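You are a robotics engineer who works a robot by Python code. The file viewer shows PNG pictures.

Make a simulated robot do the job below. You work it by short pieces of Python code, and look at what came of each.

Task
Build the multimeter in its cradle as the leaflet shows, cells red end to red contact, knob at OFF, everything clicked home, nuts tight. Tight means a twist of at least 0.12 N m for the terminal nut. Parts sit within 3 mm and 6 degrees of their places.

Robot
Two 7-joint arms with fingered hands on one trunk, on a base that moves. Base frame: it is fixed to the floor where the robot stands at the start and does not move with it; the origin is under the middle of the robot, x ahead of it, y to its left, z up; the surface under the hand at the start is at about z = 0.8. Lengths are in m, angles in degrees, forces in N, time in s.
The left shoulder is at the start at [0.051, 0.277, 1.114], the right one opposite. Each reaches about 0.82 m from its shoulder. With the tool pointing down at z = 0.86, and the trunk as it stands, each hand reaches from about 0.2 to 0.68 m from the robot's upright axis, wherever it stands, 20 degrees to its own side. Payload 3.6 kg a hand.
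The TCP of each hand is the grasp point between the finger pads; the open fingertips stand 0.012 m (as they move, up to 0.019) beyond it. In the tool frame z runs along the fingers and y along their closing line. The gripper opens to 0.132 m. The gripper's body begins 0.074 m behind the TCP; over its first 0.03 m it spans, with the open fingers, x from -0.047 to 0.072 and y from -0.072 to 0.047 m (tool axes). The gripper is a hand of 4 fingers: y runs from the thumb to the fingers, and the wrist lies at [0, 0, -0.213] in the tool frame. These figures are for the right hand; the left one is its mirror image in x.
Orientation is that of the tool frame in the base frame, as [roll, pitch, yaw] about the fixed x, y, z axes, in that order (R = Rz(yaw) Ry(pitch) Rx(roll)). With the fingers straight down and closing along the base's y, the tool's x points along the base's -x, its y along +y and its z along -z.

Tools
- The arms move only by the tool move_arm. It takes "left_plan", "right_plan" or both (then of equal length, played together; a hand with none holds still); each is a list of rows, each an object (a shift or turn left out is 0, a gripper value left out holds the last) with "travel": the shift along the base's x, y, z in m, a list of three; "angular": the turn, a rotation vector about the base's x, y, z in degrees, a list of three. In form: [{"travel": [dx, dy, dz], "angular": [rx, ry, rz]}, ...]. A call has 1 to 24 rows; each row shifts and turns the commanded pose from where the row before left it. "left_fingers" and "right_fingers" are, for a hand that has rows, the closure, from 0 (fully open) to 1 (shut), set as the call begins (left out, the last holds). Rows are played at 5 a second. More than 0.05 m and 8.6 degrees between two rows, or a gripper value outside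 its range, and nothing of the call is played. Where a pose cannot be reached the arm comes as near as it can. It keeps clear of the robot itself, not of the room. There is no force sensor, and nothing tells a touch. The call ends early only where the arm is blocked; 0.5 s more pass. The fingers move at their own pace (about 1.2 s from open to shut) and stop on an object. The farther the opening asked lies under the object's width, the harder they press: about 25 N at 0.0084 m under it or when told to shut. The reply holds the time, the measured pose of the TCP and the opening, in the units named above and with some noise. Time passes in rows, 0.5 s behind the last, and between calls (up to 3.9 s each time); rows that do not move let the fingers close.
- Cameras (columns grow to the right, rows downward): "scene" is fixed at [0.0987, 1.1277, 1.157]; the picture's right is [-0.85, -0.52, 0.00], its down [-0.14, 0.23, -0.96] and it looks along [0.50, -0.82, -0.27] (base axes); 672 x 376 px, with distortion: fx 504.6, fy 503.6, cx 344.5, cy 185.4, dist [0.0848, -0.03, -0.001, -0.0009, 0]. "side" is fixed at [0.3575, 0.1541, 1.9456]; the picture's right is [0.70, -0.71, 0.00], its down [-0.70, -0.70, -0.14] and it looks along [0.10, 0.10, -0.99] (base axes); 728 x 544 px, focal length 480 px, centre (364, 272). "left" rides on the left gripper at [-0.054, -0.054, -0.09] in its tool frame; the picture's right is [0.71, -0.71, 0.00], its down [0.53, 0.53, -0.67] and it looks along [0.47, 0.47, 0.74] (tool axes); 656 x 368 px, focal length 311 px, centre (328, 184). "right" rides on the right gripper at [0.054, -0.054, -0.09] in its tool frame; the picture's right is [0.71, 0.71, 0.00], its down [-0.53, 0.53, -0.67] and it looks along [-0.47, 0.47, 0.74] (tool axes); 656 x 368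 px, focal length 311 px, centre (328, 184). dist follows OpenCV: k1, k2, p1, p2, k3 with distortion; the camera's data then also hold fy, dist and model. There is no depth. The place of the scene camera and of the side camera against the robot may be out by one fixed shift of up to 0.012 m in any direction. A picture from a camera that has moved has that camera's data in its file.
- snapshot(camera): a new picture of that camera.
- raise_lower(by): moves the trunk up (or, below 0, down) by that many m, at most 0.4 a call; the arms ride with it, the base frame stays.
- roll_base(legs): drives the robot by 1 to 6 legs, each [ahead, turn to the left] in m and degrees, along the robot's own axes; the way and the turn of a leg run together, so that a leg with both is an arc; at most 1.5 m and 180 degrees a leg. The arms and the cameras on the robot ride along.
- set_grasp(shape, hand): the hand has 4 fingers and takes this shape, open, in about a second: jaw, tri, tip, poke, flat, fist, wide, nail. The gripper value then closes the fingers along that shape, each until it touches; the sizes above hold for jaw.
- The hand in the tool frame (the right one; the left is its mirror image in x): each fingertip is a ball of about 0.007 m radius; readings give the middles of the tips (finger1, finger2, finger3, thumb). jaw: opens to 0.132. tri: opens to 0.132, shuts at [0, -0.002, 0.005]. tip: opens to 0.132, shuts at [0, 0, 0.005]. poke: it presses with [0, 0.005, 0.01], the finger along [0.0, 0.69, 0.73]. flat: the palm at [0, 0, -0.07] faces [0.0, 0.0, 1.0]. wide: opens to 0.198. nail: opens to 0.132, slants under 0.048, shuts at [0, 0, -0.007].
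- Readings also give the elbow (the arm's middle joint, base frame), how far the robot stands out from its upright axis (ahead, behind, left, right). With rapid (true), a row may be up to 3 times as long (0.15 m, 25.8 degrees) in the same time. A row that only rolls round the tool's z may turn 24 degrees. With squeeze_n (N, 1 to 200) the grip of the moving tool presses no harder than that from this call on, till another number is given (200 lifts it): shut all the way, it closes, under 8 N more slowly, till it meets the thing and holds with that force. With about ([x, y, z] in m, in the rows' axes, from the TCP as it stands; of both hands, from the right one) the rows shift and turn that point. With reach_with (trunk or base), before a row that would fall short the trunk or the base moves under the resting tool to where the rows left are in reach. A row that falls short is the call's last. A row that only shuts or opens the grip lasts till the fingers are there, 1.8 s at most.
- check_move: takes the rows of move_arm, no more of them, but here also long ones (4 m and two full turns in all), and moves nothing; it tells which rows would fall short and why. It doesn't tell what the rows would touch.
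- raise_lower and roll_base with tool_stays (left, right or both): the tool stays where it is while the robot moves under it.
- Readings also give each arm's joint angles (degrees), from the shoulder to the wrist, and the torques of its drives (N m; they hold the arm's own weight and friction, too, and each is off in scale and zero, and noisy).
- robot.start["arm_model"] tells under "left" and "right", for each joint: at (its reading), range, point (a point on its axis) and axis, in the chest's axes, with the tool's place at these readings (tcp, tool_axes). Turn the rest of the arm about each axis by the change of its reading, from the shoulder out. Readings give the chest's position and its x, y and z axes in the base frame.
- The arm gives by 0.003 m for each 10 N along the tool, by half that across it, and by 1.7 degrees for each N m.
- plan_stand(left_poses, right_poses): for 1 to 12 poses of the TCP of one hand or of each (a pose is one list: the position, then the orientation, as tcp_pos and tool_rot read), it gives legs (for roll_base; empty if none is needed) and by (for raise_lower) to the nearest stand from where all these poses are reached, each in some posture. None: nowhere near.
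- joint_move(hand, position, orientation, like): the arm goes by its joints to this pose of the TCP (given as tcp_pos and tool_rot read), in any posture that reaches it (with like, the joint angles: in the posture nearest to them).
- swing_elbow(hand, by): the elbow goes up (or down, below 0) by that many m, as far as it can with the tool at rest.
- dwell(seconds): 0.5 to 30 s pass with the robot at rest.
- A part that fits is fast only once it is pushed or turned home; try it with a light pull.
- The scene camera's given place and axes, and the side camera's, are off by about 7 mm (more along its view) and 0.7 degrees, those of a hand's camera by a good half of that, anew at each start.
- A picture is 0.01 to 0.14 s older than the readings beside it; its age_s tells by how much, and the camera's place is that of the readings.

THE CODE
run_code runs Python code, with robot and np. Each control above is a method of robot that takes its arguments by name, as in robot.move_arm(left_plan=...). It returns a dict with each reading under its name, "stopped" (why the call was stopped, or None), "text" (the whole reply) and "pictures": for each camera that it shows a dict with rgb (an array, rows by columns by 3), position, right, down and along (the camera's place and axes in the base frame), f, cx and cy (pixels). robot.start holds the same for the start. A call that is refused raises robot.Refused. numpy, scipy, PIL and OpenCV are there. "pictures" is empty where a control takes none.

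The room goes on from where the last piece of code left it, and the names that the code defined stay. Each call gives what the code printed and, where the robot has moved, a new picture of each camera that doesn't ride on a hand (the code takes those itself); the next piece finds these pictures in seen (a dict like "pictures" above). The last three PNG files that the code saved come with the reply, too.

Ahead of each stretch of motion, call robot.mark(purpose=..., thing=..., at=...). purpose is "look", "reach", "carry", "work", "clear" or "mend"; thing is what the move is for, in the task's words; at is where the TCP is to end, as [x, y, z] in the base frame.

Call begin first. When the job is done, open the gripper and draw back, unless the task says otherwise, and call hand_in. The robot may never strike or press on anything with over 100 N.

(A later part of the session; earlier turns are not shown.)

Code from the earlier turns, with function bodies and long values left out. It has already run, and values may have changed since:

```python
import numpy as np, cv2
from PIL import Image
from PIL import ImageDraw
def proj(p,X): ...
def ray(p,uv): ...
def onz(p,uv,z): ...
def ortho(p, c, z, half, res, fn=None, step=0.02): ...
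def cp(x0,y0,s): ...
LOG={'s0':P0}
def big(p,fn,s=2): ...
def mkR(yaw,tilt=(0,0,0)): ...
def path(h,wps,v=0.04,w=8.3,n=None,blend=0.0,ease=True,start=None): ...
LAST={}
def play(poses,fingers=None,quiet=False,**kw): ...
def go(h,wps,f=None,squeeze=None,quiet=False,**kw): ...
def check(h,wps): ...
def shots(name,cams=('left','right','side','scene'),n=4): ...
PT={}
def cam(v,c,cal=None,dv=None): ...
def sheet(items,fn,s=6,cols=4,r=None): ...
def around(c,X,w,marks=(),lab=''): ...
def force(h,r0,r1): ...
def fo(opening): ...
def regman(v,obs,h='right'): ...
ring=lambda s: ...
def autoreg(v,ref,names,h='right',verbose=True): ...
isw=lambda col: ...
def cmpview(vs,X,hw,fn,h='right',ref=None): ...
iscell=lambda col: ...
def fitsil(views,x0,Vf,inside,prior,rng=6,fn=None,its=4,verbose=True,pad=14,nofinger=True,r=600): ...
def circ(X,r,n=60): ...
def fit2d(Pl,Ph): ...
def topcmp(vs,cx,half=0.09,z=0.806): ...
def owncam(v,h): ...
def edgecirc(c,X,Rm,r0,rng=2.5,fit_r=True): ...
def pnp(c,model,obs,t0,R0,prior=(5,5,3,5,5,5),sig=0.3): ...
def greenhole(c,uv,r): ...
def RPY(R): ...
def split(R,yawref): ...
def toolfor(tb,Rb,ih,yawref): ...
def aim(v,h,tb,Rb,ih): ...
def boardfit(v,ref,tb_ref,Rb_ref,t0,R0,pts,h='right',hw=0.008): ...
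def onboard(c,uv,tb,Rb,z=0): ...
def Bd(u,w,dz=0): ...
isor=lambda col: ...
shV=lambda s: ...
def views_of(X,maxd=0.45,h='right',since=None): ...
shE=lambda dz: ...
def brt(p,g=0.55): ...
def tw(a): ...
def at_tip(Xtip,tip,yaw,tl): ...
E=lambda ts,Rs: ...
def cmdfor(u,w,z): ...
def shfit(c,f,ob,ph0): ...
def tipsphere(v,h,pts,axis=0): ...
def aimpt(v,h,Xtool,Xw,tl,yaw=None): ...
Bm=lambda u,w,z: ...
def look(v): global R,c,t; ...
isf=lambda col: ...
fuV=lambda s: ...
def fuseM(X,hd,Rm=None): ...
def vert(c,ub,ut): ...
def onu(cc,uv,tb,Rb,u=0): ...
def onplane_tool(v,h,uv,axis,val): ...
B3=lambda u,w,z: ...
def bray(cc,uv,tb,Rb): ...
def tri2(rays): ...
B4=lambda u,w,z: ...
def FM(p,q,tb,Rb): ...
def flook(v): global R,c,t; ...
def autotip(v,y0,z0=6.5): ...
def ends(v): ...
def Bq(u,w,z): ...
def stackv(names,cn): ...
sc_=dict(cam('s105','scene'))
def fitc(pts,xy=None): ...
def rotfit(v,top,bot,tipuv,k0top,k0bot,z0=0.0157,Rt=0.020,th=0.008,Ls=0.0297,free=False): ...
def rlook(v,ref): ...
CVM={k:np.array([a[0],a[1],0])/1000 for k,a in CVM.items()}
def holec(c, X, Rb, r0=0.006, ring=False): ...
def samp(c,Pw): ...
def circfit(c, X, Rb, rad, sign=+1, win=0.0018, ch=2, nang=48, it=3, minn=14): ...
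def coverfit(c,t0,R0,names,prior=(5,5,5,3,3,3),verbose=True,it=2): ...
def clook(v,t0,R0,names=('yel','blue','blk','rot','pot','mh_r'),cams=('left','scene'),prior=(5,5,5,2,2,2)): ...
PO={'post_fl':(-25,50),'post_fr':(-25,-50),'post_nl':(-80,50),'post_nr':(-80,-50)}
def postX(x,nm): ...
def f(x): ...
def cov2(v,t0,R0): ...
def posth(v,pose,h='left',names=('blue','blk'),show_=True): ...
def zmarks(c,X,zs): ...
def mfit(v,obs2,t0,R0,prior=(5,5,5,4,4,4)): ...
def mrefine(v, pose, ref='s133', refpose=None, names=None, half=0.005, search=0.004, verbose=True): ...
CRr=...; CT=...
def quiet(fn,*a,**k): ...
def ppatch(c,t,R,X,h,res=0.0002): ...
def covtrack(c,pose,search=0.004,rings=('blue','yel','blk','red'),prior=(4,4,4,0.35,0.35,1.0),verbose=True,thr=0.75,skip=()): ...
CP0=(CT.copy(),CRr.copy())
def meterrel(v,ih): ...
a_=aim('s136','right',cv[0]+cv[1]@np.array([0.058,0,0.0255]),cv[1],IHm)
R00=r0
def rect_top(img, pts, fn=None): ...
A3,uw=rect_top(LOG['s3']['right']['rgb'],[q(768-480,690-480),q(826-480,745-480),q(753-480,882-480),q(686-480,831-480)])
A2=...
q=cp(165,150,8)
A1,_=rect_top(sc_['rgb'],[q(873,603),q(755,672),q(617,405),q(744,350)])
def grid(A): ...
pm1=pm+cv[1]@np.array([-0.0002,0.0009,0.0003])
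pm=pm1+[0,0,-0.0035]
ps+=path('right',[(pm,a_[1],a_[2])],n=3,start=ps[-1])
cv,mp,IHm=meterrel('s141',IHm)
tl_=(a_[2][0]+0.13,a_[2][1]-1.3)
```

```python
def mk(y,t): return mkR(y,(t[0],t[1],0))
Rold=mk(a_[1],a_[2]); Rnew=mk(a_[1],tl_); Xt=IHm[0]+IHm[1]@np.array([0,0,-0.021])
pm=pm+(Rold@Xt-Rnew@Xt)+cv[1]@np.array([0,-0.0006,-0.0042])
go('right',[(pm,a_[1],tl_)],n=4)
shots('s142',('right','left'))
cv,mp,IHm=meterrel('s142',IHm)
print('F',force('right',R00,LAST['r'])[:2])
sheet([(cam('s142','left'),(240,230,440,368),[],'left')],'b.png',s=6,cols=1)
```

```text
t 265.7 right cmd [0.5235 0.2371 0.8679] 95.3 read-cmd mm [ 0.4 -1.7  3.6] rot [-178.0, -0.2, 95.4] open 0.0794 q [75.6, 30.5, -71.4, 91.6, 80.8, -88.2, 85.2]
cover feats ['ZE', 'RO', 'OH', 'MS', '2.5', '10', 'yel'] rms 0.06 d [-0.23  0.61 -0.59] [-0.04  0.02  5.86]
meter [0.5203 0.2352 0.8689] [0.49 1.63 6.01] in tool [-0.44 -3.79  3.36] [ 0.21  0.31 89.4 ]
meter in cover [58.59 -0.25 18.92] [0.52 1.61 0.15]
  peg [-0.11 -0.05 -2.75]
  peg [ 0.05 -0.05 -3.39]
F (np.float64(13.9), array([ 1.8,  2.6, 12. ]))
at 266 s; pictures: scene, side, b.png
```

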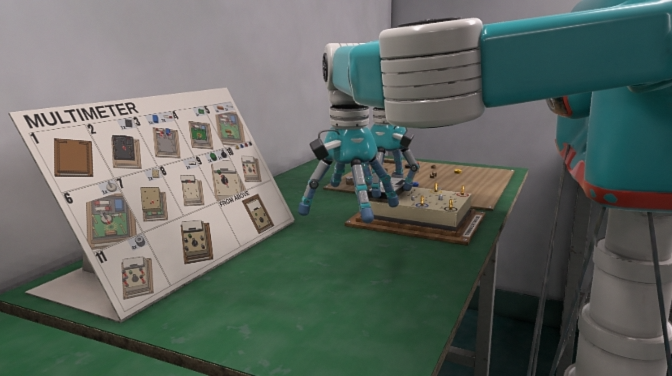

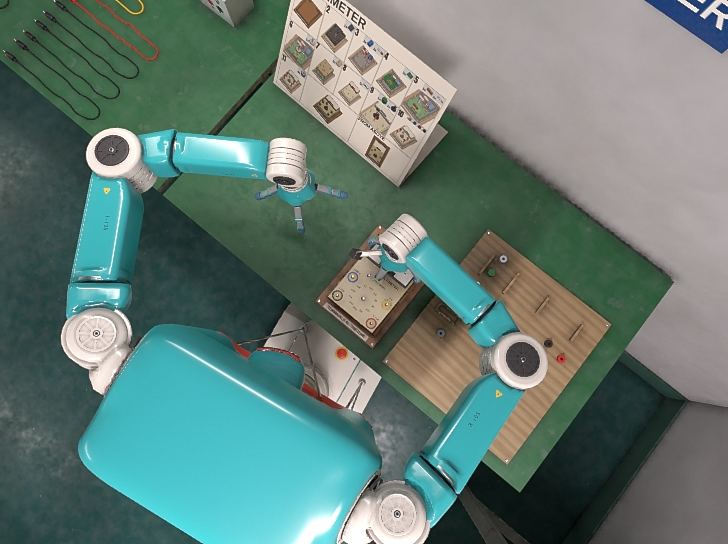

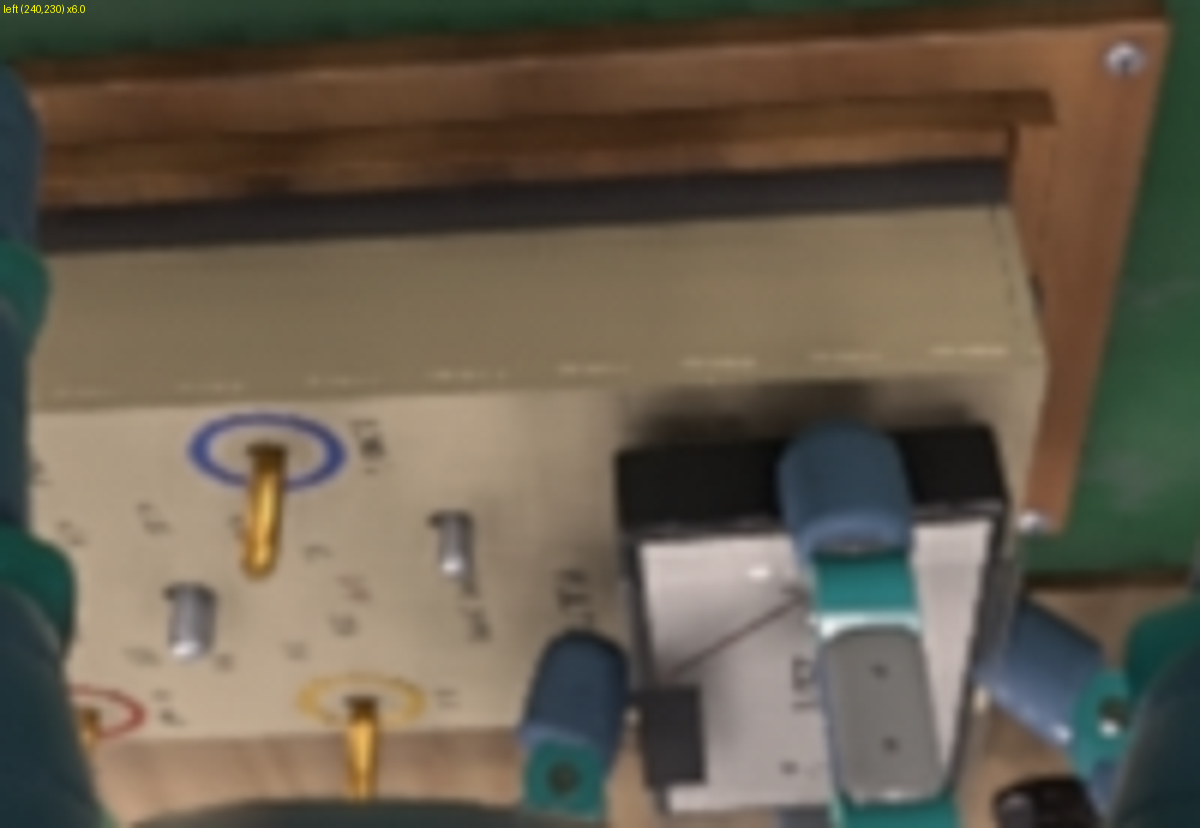

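```python
pm=pm+np.array([0,0,-0.007])
tl2=(tl_[0]-0.3,tl_[1]-0.6)
pm=pm+(mk(a_[1],tl_)@Xt-mk(a_[1],tl2)@Xt)
go('right',[(pm,a_[1],tl2)],f=1.0,squeeze=28,n=5)
shots('s143',('right','left'))
cv,mp,IHm=meterrel('s143',IHm)
print('F',force('right',R00,LAST['r'])[:2], LAST['r']['right_fingertips'])
sheet([(cam('s143','left'),(240,230,440,368),[],'left')],'b.png',s=6,cols=1)
big(cam('s143','right'),'a.png',2)
```

```text
t 267.1 right cmd [0.5232 0.2372 0.861 ] 95.3 read-cmd mm [ 1.2 -0.6  6.8] rot [-179.1, 0.4, 95.6] open 0.0775 q [75.5, 29.9, -72.1, 91.6, 79.7, -88.1, 85.9]
cover feats ['ZE', 'RO', 'OH', 'MS', '2.5', '10', 'yel'] rms 0.07 d [-0.23  0.56 -0.38] [-0.06 -0.01  5.93]
meter [0.5196 0.2355 0.8646] [-0.15  0.23  6.04] in tool [-0.56 -4.    2.91] [ 0.23  0.77 89.44]
meter in cover [57.99  0.14 14.43] [-0.09  0.24  0.12]
  peg [-0.18  0.1  -7.63]
  peg [-0.03  0.1  -7.52]
F (np.float64(16.8), array([ 1.8,  1.3, 15.5])) [[0.0623, 0.0003, 0.0047], [-0.0003, 0.0282, 0.0031], [-0.0639, 0.0002, 0.0049], [0.0004, -0.0364, 0.0051]]
at 267 s; pictures: scene, side, b.png, a.png
```

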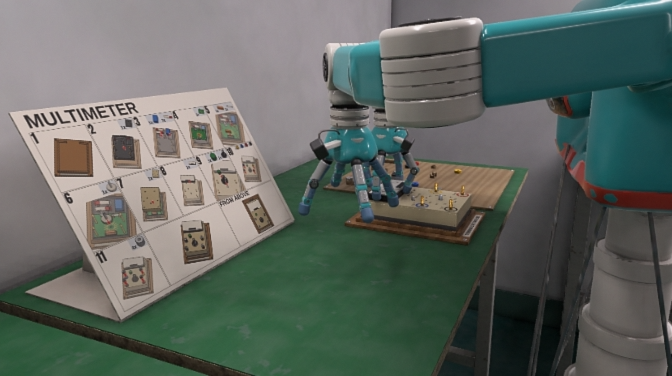

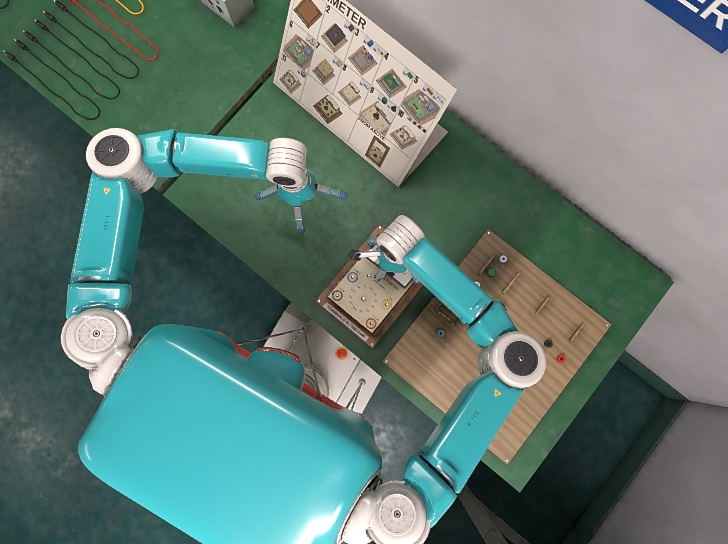

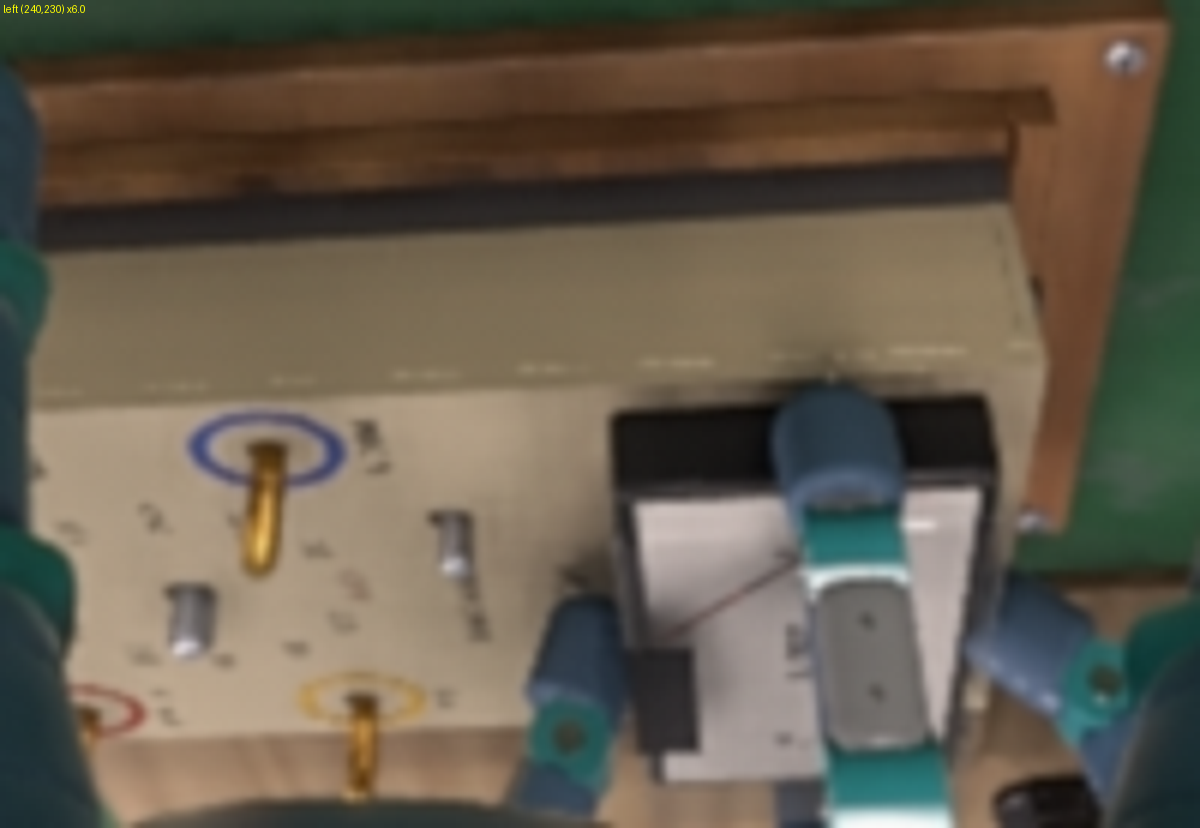

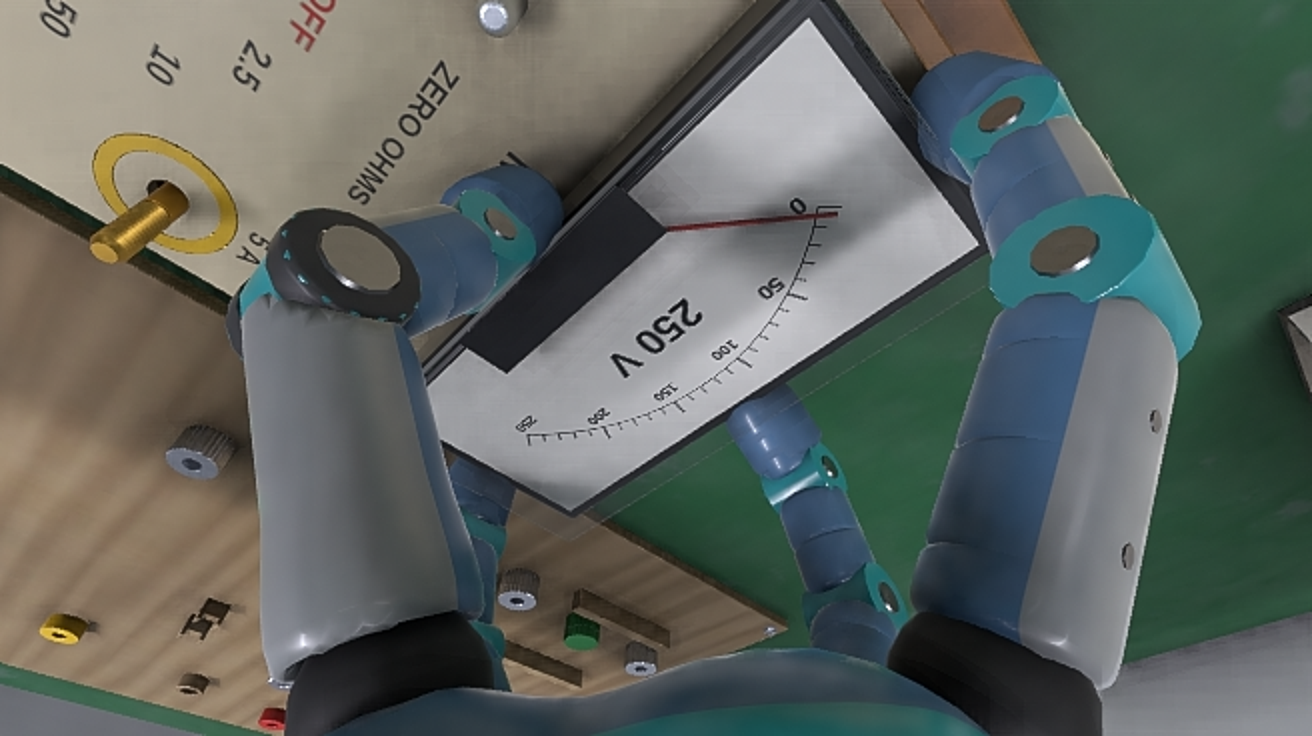

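```python
pm=pm+np.array([0,0,-0.0065])
go('right',[(pm,a_[1],tl2)],n=4)
shots('s144',('right','left'))
cv,mp,IHm=meterrel('s144',IHm)
print('F',force('right',R00,LAST['r'])[:2], LAST['r']['right_fingertips'])
sheet([(cam('s144','left'),(240,230,440,368),[],'left')],'b.png',s=6,cols=1)
```

```text
t 268.0 right cmd [0.5232 0.2372 0.8545] 95.3 read-cmd mm [ 0.6 -0.9 12.3] rot [-179.2, 0.4, 95.5] open 0.0776 q [75.4, 29.8, -72.1, 91.5, 79.4, -87.9, 85.8]
cover feats ['ZE', 'RO', 'OH', 'MS', '2.5', '10', 'yel'] rms 0.08 d [-0.83  0.87 -0.78] [-0.17  0.02  5.92]
meter [0.519  0.2358 0.8642] [-0.2   0.22  6.04] in tool [-0.66 -4.05  2.29] [ 0.16  0.66 89.44]
meter in cover [57.99  0.13 14.37] [-0.03  0.2   0.12]
  peg [-0.16  0.12 -7.65]
  peg [-0.01  0.12 -7.61]
F (np.float64(29.1), array([ 0.7, -4.4, 30.9])) [[0.0623, 0.0003, 0.0047], [-0.0003, 0.0282, 0.0031], [-0.0639, 0.0002, 0.0049], [0.0004, -0.0364, 0.0051]]
at 268 s; pictures: scene, side, b.png
```

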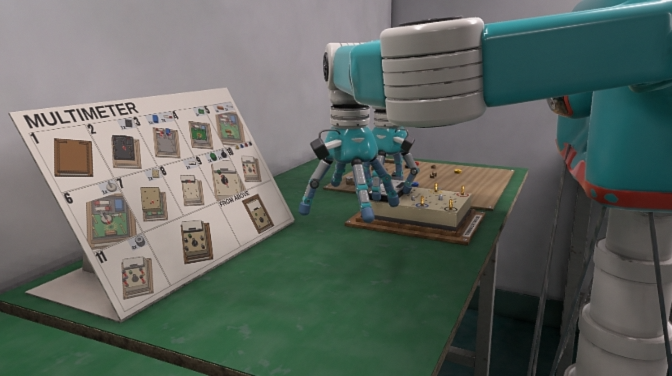

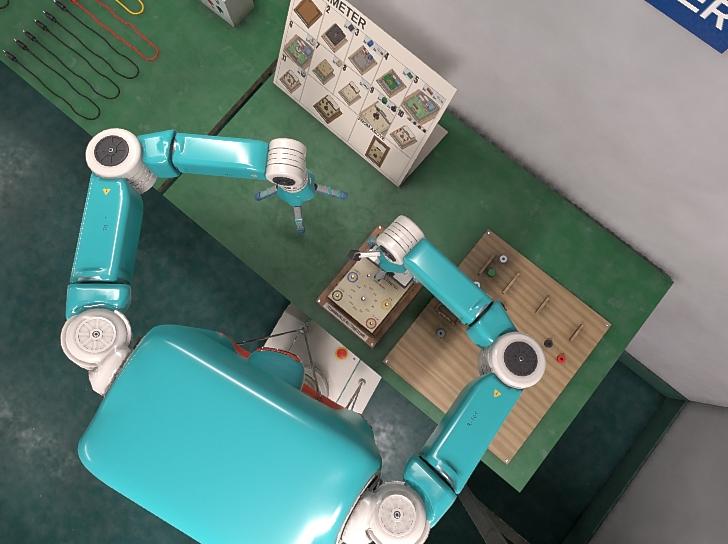

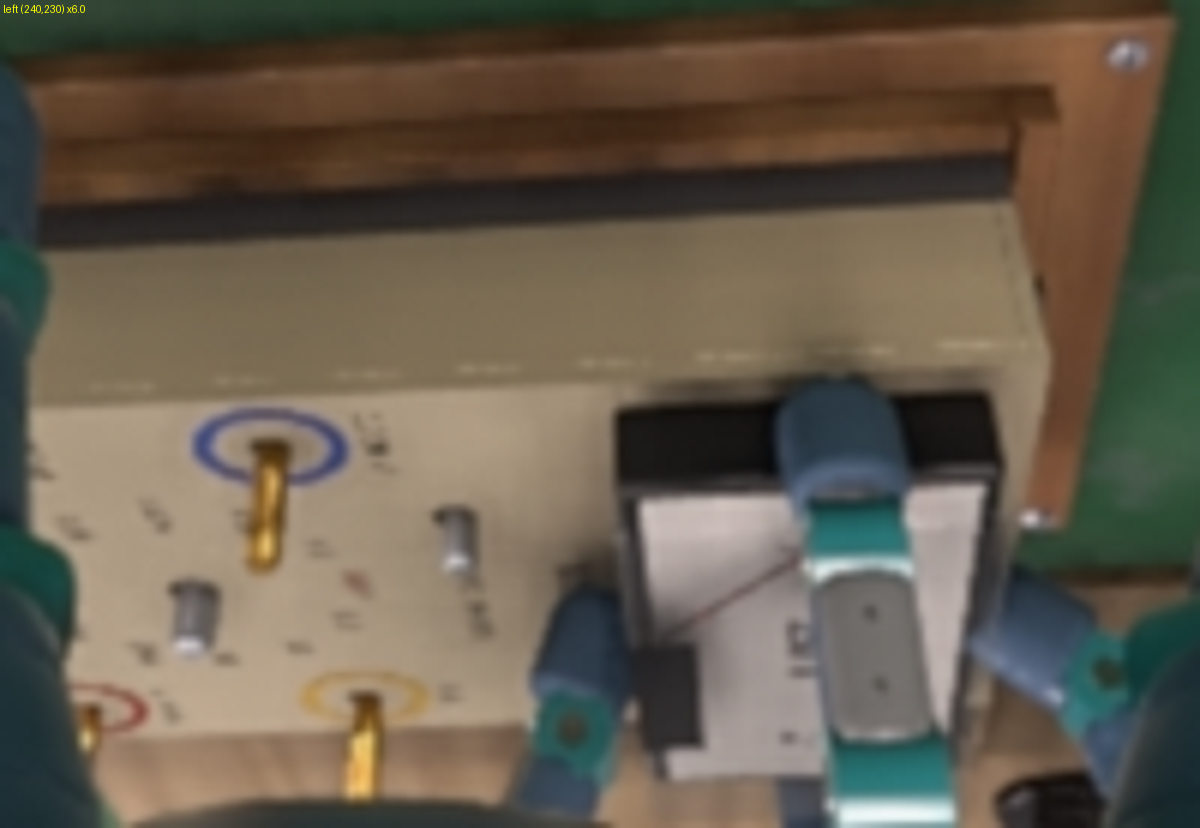

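```python
v='s144'
cl_=cam(v,'left'); q=cp(240,230,6)
cvl=covtrack(cl_,CP0,prior=(3,3,3,0.5,0.5,0.5),thr=0.6)
obs={'blue':q(270,446),'yel':q(365,699),'fl':q(1050,366)}
print({k:np.round(proj(cl_,cvl[0]+cvl[1]@X)-obs[k],2) for k,X in {'blue':CVM['blue'],'yel':CVM['yel'],'fl':np.array([0.095,0.065,0])}.items()})
def C3(u,w,z,P=None): 
    P=P or cvl
    return P[0]+P[1]@np.array([u,w,z])/1000
marks=[proj(cl_,C3(u_,59,z)) for u_ in (32,45,75,84) for z in (0,14.4)]+[proj(cl_,C3(u_,65,0)) for u_ in (20,40,60,80,95)]+[proj(cl_,C3(u_,56,14.4)) for u_ in (32.7,83.3)]+[proj(cl_,C3(30,w_,0)) for w_ in (59,40,20)]
sheet([(cl_,(330,280,425,330),marks,v),(cl_,(330,280,425,330),[],v)],'a.png',s=12,cols=1)
```

```text
cover feats ['RO', 'OH', 'MS', '0V', 'OFF', 'x1', '2.5', '10', 'x100', '50', 'x1k', '250'] rms 0.3 d [ 0.63 -1.99 -1.36] [-0.02  0.2   5.69]
{'blue': array([0.26, 0.5 ]), 'yel': array([-0.32, -0.26]), 'fl': array([-0.55, -0.44])}
at 268 s; pictures: a.png
```

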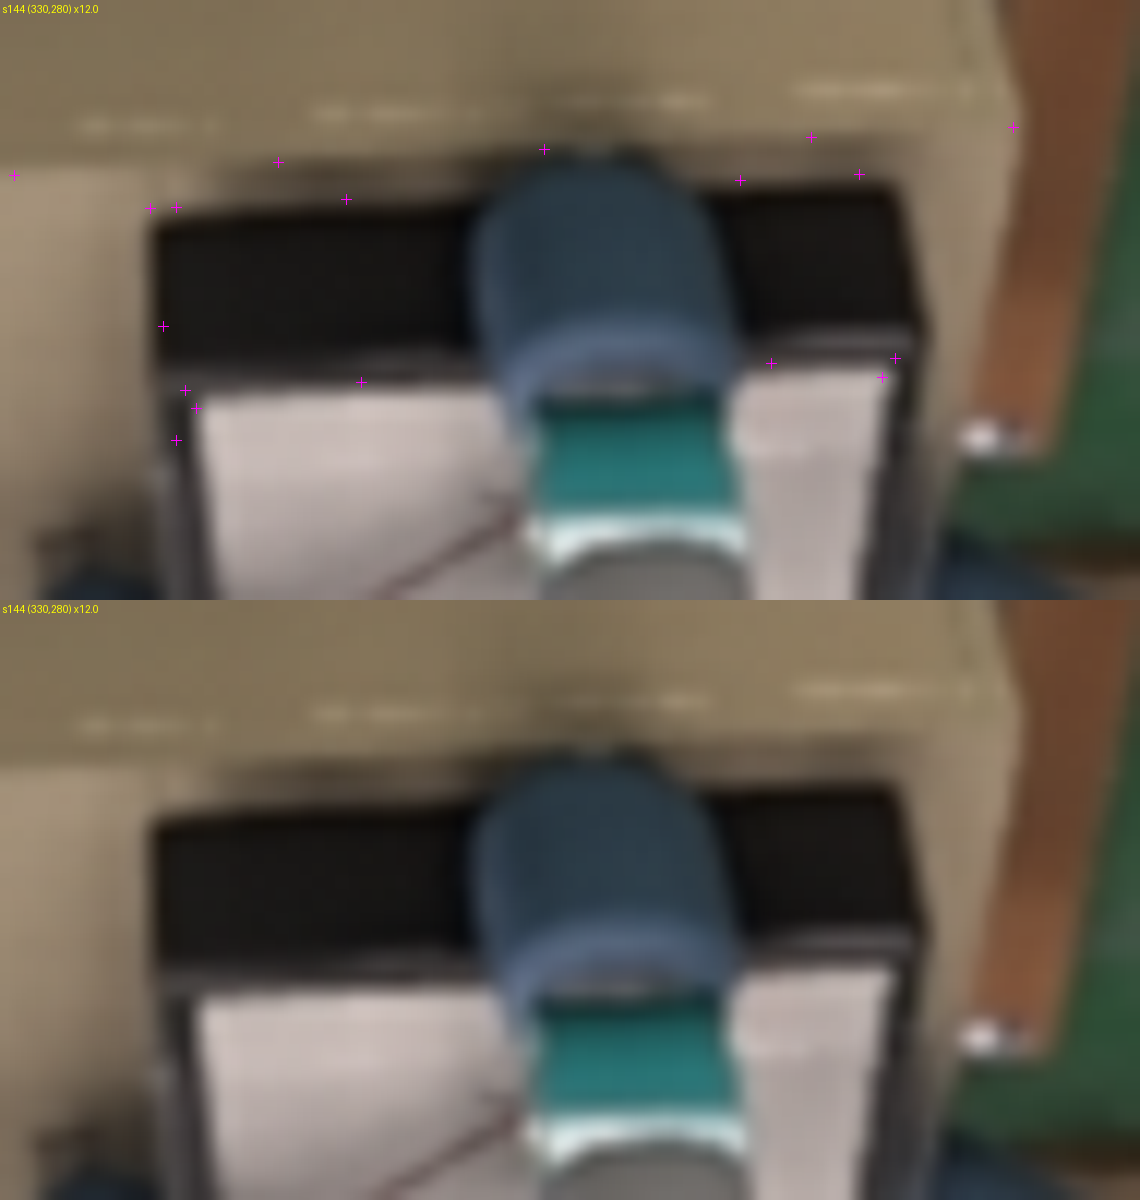

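```python
pp=pm+np.array([0,-0.0003,0.0155])
robot.mark(purpose='work',thing='meter (light pull)',at=pp.tolist())
go('right',[(pp,a_[1],tl2)],n=5)
shots('s145',('right','left','scene'))
cv,mp,IHm=meterrel('s145',IHm)
print('F',force('right',R00,LAST['r'])[:2])
sheet([(cam('s144','left'),(330,240,440,340),[],'press'),(cam('s145','left'),(330,240,440,340),[],'pull')],'b.png',s=7,cols=2)
```

```text
t 269.3 right cmd [0.5232 0.2369 0.87  ] 95.3 read-cmd mm [-0.9 -1.8 -3.1] rot [-178.7, 0.5, 95.4] open 0.0776 q [75.5, 30.1, -71.8, 92.0, 79.9, -88.4, 86.1]
cover feats ['ZE', 'RO', 'OH', 'MS', '2.5', '10', 'yel'] rms 0.07 d [-1.68 -0.03 -0.77] [-0.06  0.01  5.79]
meter [0.5182 0.2348 0.8642] [-0.04  0.13  5.94] in tool [-0.45 -4.05  3.75] [ 0.37  1.21 89.44]
meter in cover [58.01  0.12 14.34] [0.02 0.13 0.16]
  peg [-0.13  0.12 -7.65]
  peg [ 0.06  0.12 -7.67]
F (np.float64(0.9), array([ 0.7,  3.9, -1.2]))
at 269 s; pictures: scene, side, b.png
```

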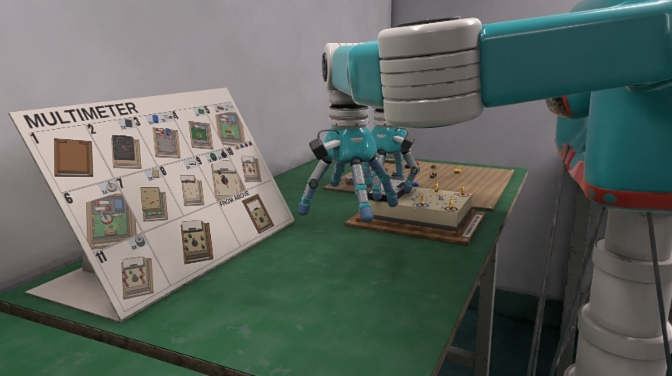

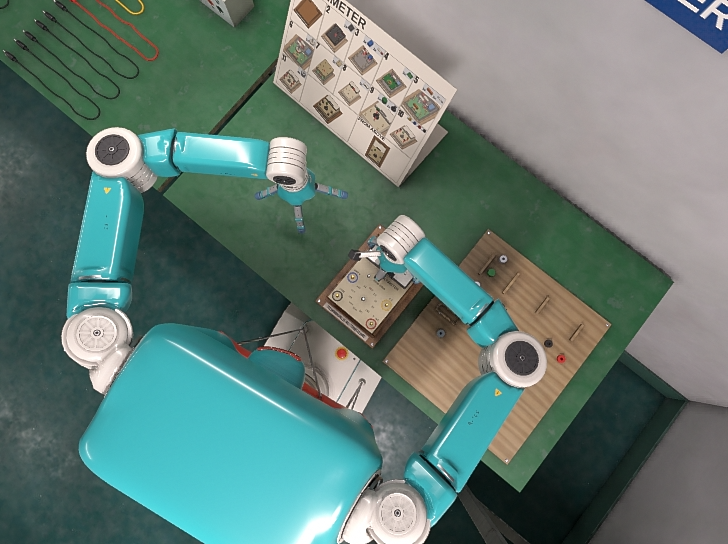

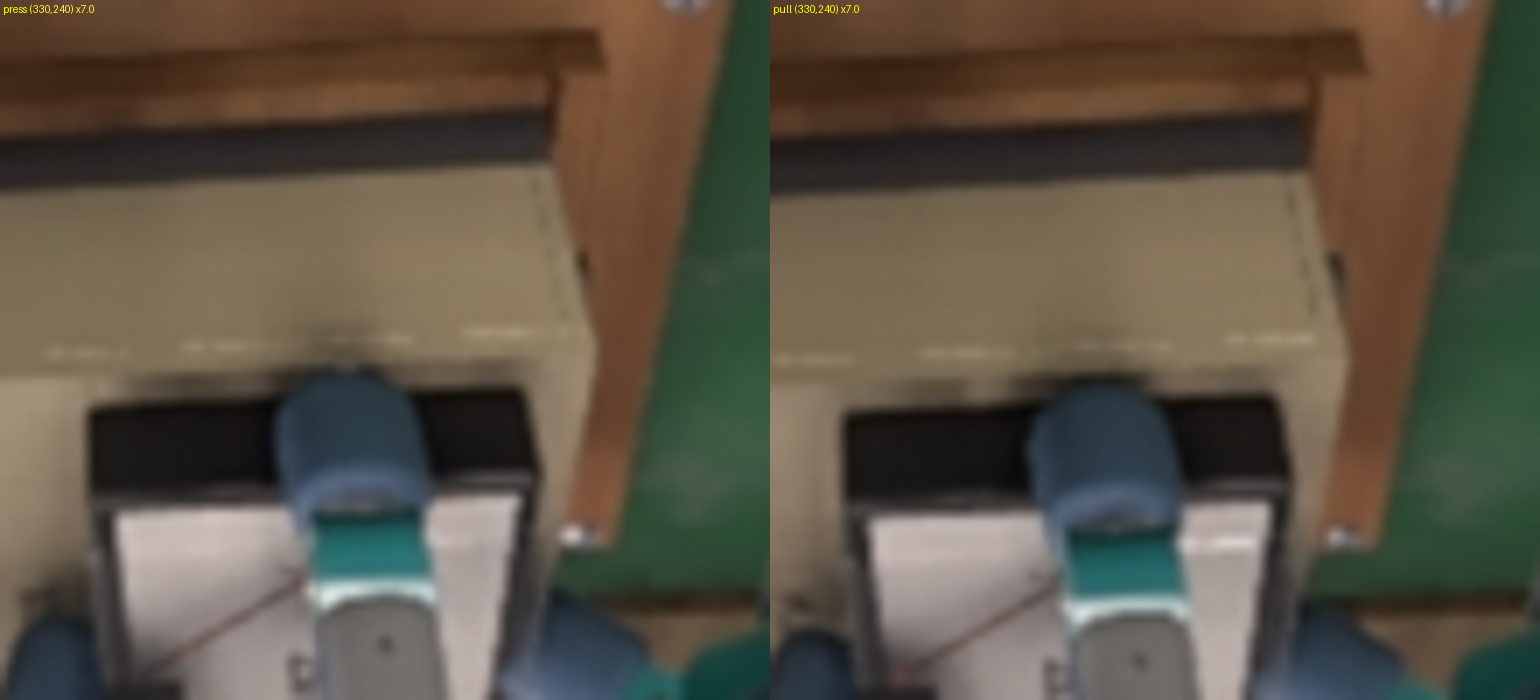

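```python
for X,fn in ((np.array([0.678,0.057,0.812]),'g.png'),(np.array([0.6255,-0.012,0.815]),'k.png')):
    out=[]
    for vn in LOG:
        for cn in ('left','right'):
            if cn in LOG[vn]:
                c=cam(vn,cn); uv=proj(c,X); dz=(X-c['position'])@c['along']
                if dz>0 and 15<uv[0]<640 and 15<uv[1]<345:
                    px=c['rgb'][int(uv[1]),int(uv[0])].astype(int)
                    okc=(px[1]>px[0]+25 and px[1]>px[2]+15) if fn=='g.png' else (px.max()-px.min()<18 and px.max()<90)
                    if okc: out.append((round(float(np.linalg.norm(c['position']-X)),3),vn,cn,np.round(c['position'],2)))
    out.sort(key=lambda a:a[0]); sel=[]
    for o in out:
        if all(np.linalg.norm(o[3]-s_[3])>0.025 for s_ in sel): sel.append(o)
    sel=sel[:8]; print([(o[0],o[1],o[2]) for o in sel])
    sheet([around(cam(o[1],o[2]),X,45,lab=o[1]+o[2]) for o in sel],fn,s=4,cols=4)
ortho(cam('s140','side') if 'side' in LOG['s140'] else cam('s134','side'),(0.66,0.03),0.812,0.09,0.0002,'o.png')
```

```text
[(0.256, 's50', 'right'), (0.27, 's49', 'right'), (0.283, 's56', 'right'), (0.295, 's57', 'right'), (0.321, 's36', 'right'), (0.331, 's35', 'right'), (0.35, 's142', 'right'), (0.381, 's8', 'left')]
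[(0.178, 's85', 'right'), (0.179, 's50', 'right'), (0.198, 's49', 'right'), (0.273, 's35', 'right'), (0.33, 's5', 'right'), (0.354, 's11', 'right'), (0.371, 's142', 'right'), (0.386, 's103', 'right')]
at 269 s; pictures: g.png, k.png, o.png
```

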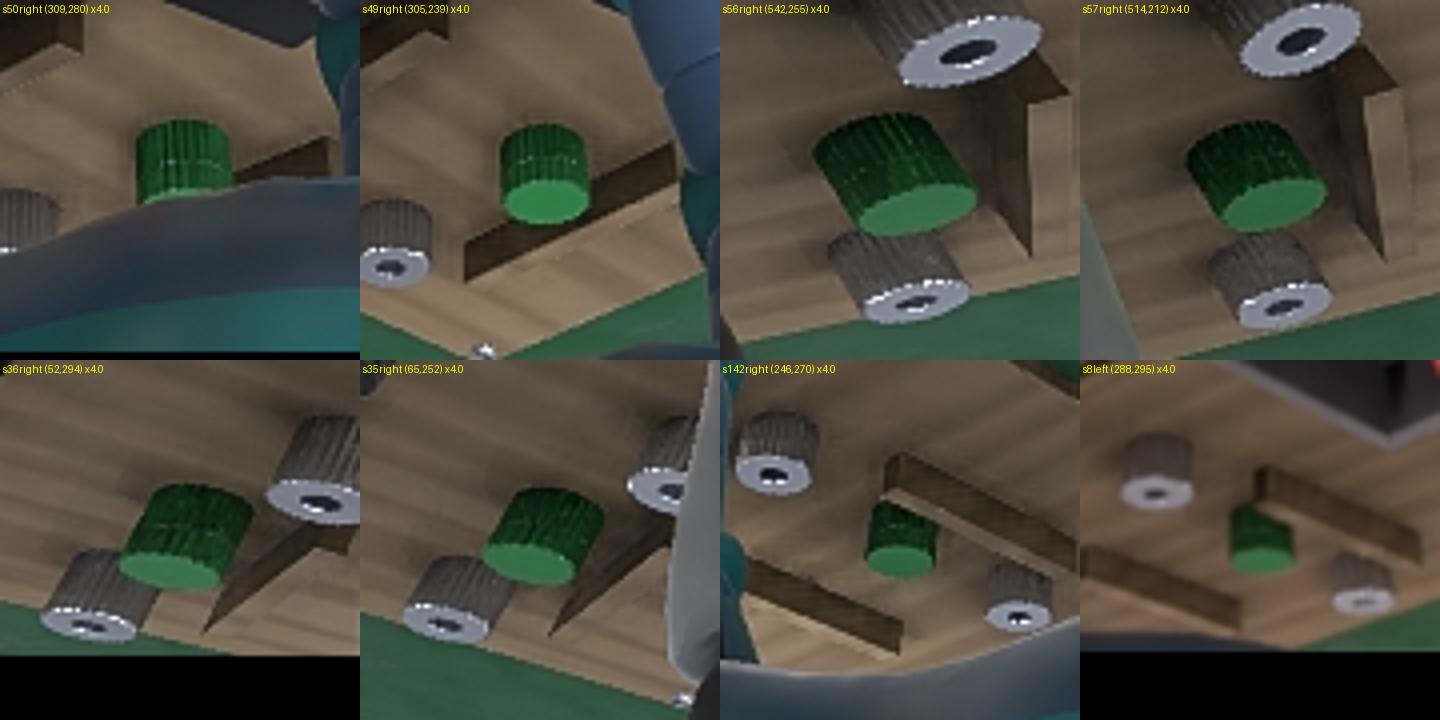

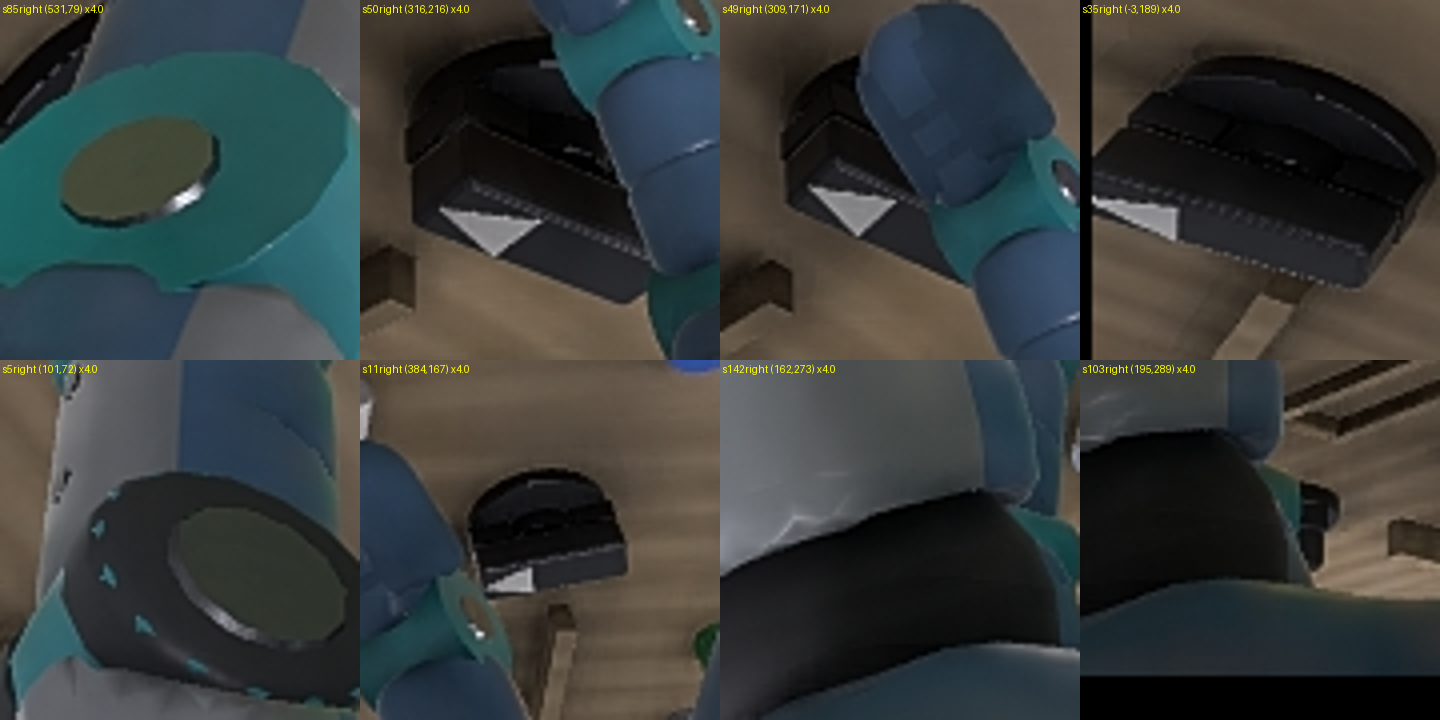

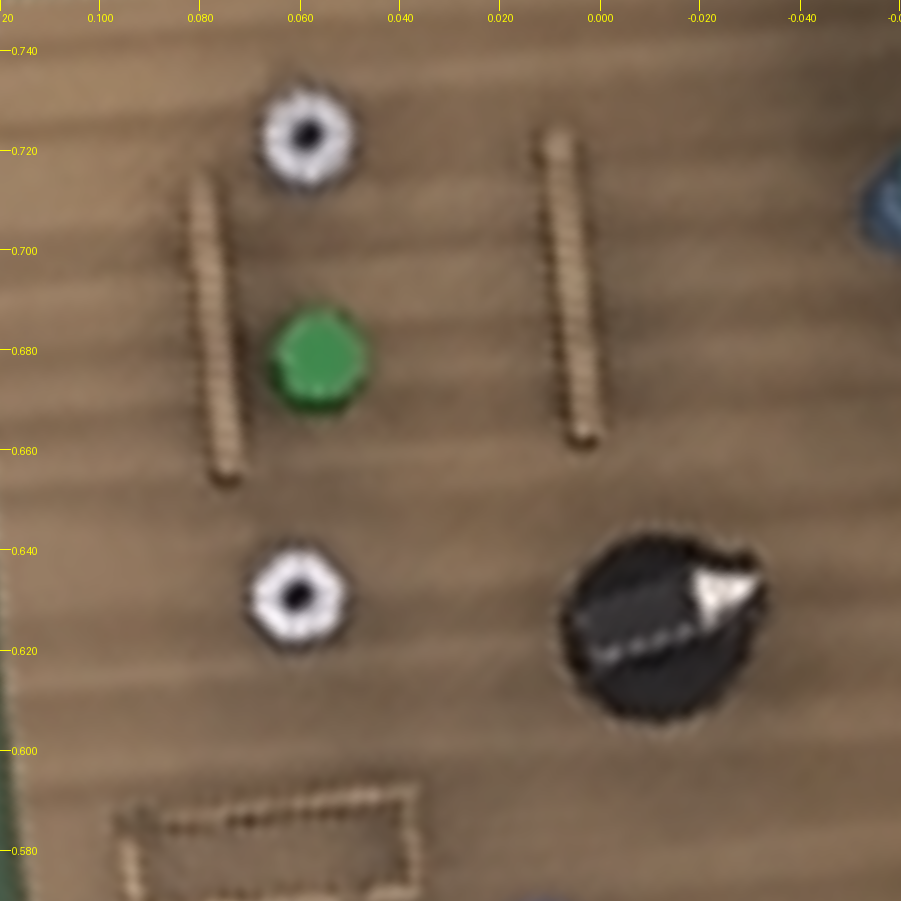

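```python
def T(obs):
    rays=[]
    for vn,cn,uv in obs:
        c=cam(vn,cn); rays.append((c['position'],ray(c,uv)))
    A=np.zeros((3,3)); b=np.zeros(3)
    for o,d in rays:
        d=np.array(d).ravel(); d=d/np.linalg.norm(d); M_=np.eye(3)-np.outer(d,d); A+=M_; b+=M_@o
    X=np.linalg.solve(A,b)
    return X,[round(float(np.linalg.norm(np.cross(X-o,np.array(d).ravel()/np.linalg.norm(d))))*1000,2) for o,d in rays]
regman('s142',{'nutA':(203,458)}) if False else None
G=T([('s49','right',cp(305,239,4)(546-360,201)),('s57','right',cp(514,212,4)(1274-1080,204)),('s35','right',cp(65,252,4)(529-360,564-360)),('s142','right',cp(246,270,4)(901-720,561-360)),('s56','right',cp(542,255,4)(917-720,209))])
print('green top',G)
c=cam('s49','right'); q=cp(305,239,4)
print('dia',np.linalg.norm(onz(c,q(501-360,201),G[0][2])-onz(c,q(591-360,201),G[0][2])))
print('rail near end top',T([('s142','right',cp(246,270,4)(887-720,495-360)),('s57','right',cp(514,212,4)(1381-1080,93))]))
print('nutB',T([('s142','right',cp(246,270,4)(773-720,474-360)),('s57','right',cp(514,212,4)(1302-1080,41)),('s35','right',cp(65,252,4)(676-360,491-360)),('s56','right',cp(542,255,4)(968-720,53))]))
print('nutC',T([('s142','right',cp(246,270,4)(1019-720,617-360)),('s57','right',cp(514,212,4)(1284-1080,307)),('s35','right',cp(65,252,4)(446-360,625-360)),('s49','right',cp(305,239,4)(391-360,268))]))
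print('arrow tip',T([('s49','right',cp(309,171,4)(806-720,186)),('s11','right',cp(384,167,4)(484-360,587-360)),('s134','side',proj(cam('s134','side'),np.array([0.6335,-0.032,0.812])))]))
print('arrow base1',T([('s49','right',cp(309,171,4)(896-720,201)),('s35','right',cp(-3,189,4)(1179-1080,208)),('s11','right',cp(384,167,4)(532-360,568-360))]))
print('arrow base2',T([('s49','right',cp(309,171,4)(858-720,236)),('s35','right',cp(-3,189,4)(1177-1080,240)),('s11','right',cp(384,167,4)(531-360,591-360))]))
```

```text
green top (array([0.6779, 0.0566, 0.8165]), [0.21, 0.2, 0.23, 0.2, 0.09])
dia 0.018274458712579787
rail near end top (array([0.6544, 0.0741, 0.8142]), [0.18, 0.18])
nutB (array([0.63  , 0.0609, 0.8157]), [0.36, 0.26, 0.15, 0.14])
nutC (array([0.7214, 0.0591, 0.8158]), [0.16, 0.56, 0.4, 0.17])
arrow tip (array([ 0.6305, -0.0299,  0.8253]), [0.38, 0.14, 0.35])
arrow base1 (array([ 0.6231, -0.0186,  0.825 ]), [0.25, 0.06, 0.23])
arrow base2 (array([ 0.6322, -0.0161,  0.825 ]), [0.31, 0.48, 0.69])
at 269 s; pictures: none, as the robot has not moved
```

```python
def fingerpts(rt):
    # rt: radius of the tip's centre (mm); returns (r,z,radius) samples, z along the tool
    ks=[7,16,24,34,50,73,77,85,95]
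    tz=np.interp(rt,ks,[6,6.5,7,7,7,5,3,0,-8])
    dr=np.interp(rt,ks,[19,26,33,41,53,70,72,77,84]); dz=np.interp(rt,ks,[-10,-10,-10,-10.5,-11,-13,-14,-16,-22])
    mr=np.interp(rt,ks,[37,43,49,53,58,61,62,63,66]); mz=np.interp(rt,ks,[-33,-34,-35,-36,-38,-40,-40,-41,-44])
    P_=[]
    for s in np.linspace(0,1,6): P_.append((rt+(dr-rt)*s,tz+(dz-tz)*s,8.6+s*1.4))
    for s in np.linspace(0,1,6)[1:]: P_.append((dr+(mr-dr)*s,dz+(mz-dz)*s,9.5+s*1.5))
    return np.array(P_)
def d_box(p,lo,hi): return np.linalg.norm(np.maximum(np.maximum(np.array(lo)-p,p-np.array(hi)),0),axis=-1)
def d_cyl(p,c,r,h0,h1):
    dr=np.maximum(np.hypot(p[:,0]-c[0],p[:,1]-c[1])-r,0); dz=np.maximum(np.maximum(h0-p[:,2],p[:,2]-h1),0); return np.hypot(dr,dz)
def clearance(tcp,ang,radii,obst):
    best={}
    for k,rts in enumerate(radii):
        a=np.radians(ang+90*k)
        for rt in np.atleast_1d(rts):
            F_=fingerpts(rt); p=np.c_[tcp[0]+F_[:,0]*np.cos(a),tcp[1]+F_[:,0]*np.sin(a),tcp[2]-F_[:,1]]
            for nm,fn in obst.items():
                d=(fn(p)-F_[:,2]).min(); best[nm]=min(best.get(nm,99),d)
    nm=min(best,key=best.get); return round(best[nm],1),nm
OB={'meter':lambda p:d_box(p,(30,-59,0),(86,59,20.4)),'cover':lambda p:d_box(p,(-95,-65,-28),(95,65,0))+3,'shaft':lambda p:d_cyl(p,(-48,0),4,0,8.5)}
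for k,(u_,w_) in PO.items(): OB[k]=(lambda c_:lambda p:d_cyl(p,c_,3,0,19))((u_,w_))
for ang in range(0,180,10):
    print(ang,[clearance((1,24,h),ang,[rt,(85,95),rt,(85,95)],OB) for h,rt in ((16.5,15.5),(16.5,20),(22,20))])
```

```text
0 [(np.float64(-3.6), 'meter'), (np.float64(-6.6), 'meter'), (np.float64(-3.7), 'meter')]
10 [(np.float64(-3.3), 'meter'), (np.float64(-6.4), 'meter'), (np.float64(-3.4), 'meter')]
20 [(np.float64(-8.6), 'meter'), (np.float64(-8.6), 'meter'), (np.float64(-7.0), 'meter')]
30 [(np.float64(-8.9), 'meter'), (np.float64(-8.9), 'meter'), (np.float64(-7.0), 'meter')]
40 [(np.float64(-8.9), 'meter'), (np.float64(-8.9), 'meter'), (np.float64(-7.0), 'meter')]
50 [(np.float64(-8.9), 'meter'), (np.float64(-8.9), 'meter'), (np.float64(-7.0), 'meter')]
60 [(np.float64(-8.9), 'meter'), (np.float64(-8.9), 'meter'), (np.float64(-7.0), 'meter')]
70 [(np.float64(-8.9), 'meter'), (np.float64(-8.9), 'meter'), (np.float64(-7.0), 'meter')]
80 [(np.float64(-8.9), 'meter'), (np.float64(-8.9), 'meter'), (np.float64(-7.0), 'meter')]
90 [(np.float64(-8.9), 'meter'), (np.float64(-8.9), 'meter'), (np.float64(-7.0), 'meter')]
100 [(np.float64(-8.9), 'meter'), (np.float64(-8.9), 'meter'), (np.float64(-7.0), 'meter')]
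110 [(np.float64(-8.9), 'meter'), (np.float64(-8.9), 'meter'), (np.float64(-7.0), 'meter')]
120 [(np.float64(-2.8), 'meter'), (np.float64(-2.8), 'meter'), (np.float64(-0.9), 'meter')]
130 [(np.float64(1.3), 'post_fl'), (np.float64(-1.9), 'post_fl'), (np.float64(1.1), 'post_fl')]
140 [(np.float64(1.2), 'meter'), (np.float64(-1.9), 'post_fl'), (np.float64(1.1), 'post_fl')]
150 [(np.float64(-0.8), 'meter'), (np.float64(-3.9), 'meter'), (np.float64(-1.1), 'meter')]
160 [(np.float64(-6.7), 'post_fr'), (np.float64(-6.7), 'post_fr'), (np.float64(-3.9), 'post_fr')]
170 [(np.float64(-3.3), 'meter'), (np.float64(-6.4), 'meter'), (np.float64(-3.4), 'meter')]
at 269 s; pictures: none, as the robot has not moved
```

```python
PT['green']=G[0]; PT['nutB']=np.array([0.630,0.0609,0.8157]); PT['nutC']=np.array([0.7214,0.0591,0.8158])
pp2=pp+[0.0003,0.0003,-0.003]
robot.mark(purpose='clear',thing='meter',at=[float(pp2[0]),float(pp2[1]),0.90])
go('right',[(pp2,a_[1],tl2)],n=1,quiet=True)
LAST['r']=robot.set_grasp(shape='tip',hand='right')
hg=np.array([G[0][0]-0.0005,G[0][1]+0.0012,0.848])
wps=[(pp2+[0,0,0.035],95.5),(np.array([0.58,0.17,0.905]),95.5),(hg+[-0.005,0.006,0.025],96),(hg,96)]
print(check('right',wps))
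robot.mark(purpose='reach',thing='green knob',at=[float(hg[0]),float(hg[1]),0.821])
ps=path('right',wps[:1],n=2); 
ps+=path('right',wps[1:],blend=0.015,start=ps[-1])
print(len(ps))
# fingers close only once they are above the meter
play({'right':ps[:2]},quiet=True) if False else None
```

```text
every row is in reach
10
at 271 s; pictures: scene, side
```

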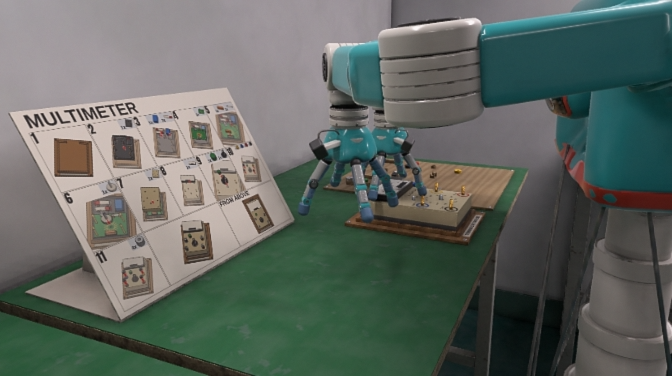

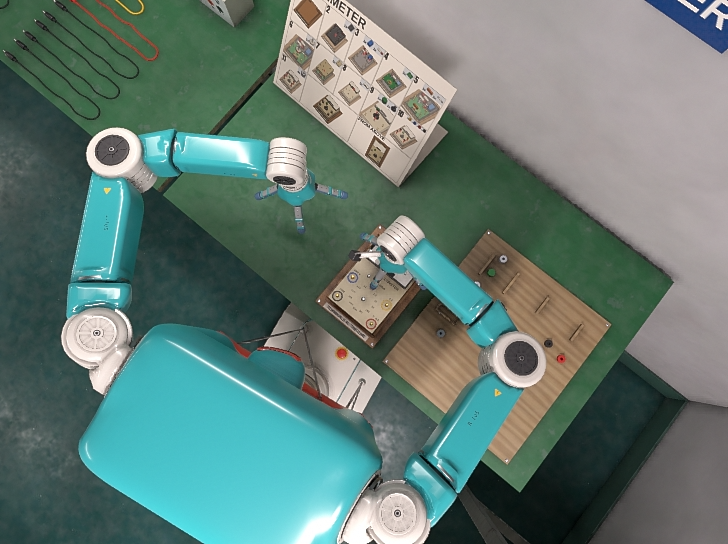

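```python
ps=path('right',[(pp2+[0,0,0.028],95.4,(tl2[0]/2,tl2[1]/2))],n=1)
ps+=path('right',[(pp2+[0.003,-0.003,0.045],95.5)],n=1,start=ps[-1])
ps+=path('right',[(np.array([0.59,0.16,0.91]),95.5),(hg+[-0.005,0.006,0.025],96),(hg,96)],blend=0.015,start=ps[-1])
play({'right':ps},{'right':fo(0.03)},squeeze_n=15)
shots('s146')
big(cam('s146','right'),'a.png',2)
sheet([(cam('s146','left'),(240,230,440,368),[],'left')],'b.png',s=6,cols=1)
```

```text
t 273.1 right cmd [0.6774 0.0578 0.848 ] 96.0 read-cmd mm [-1.7 -2.7  0.9] rot [179.9, 0.1, 95.9] open 0.0286 q [68.0, 50.1, -69.1, 77.5, 82.2, -81.5, 50.3]
at 273 s; pictures: scene, side, a.png, b.png
```

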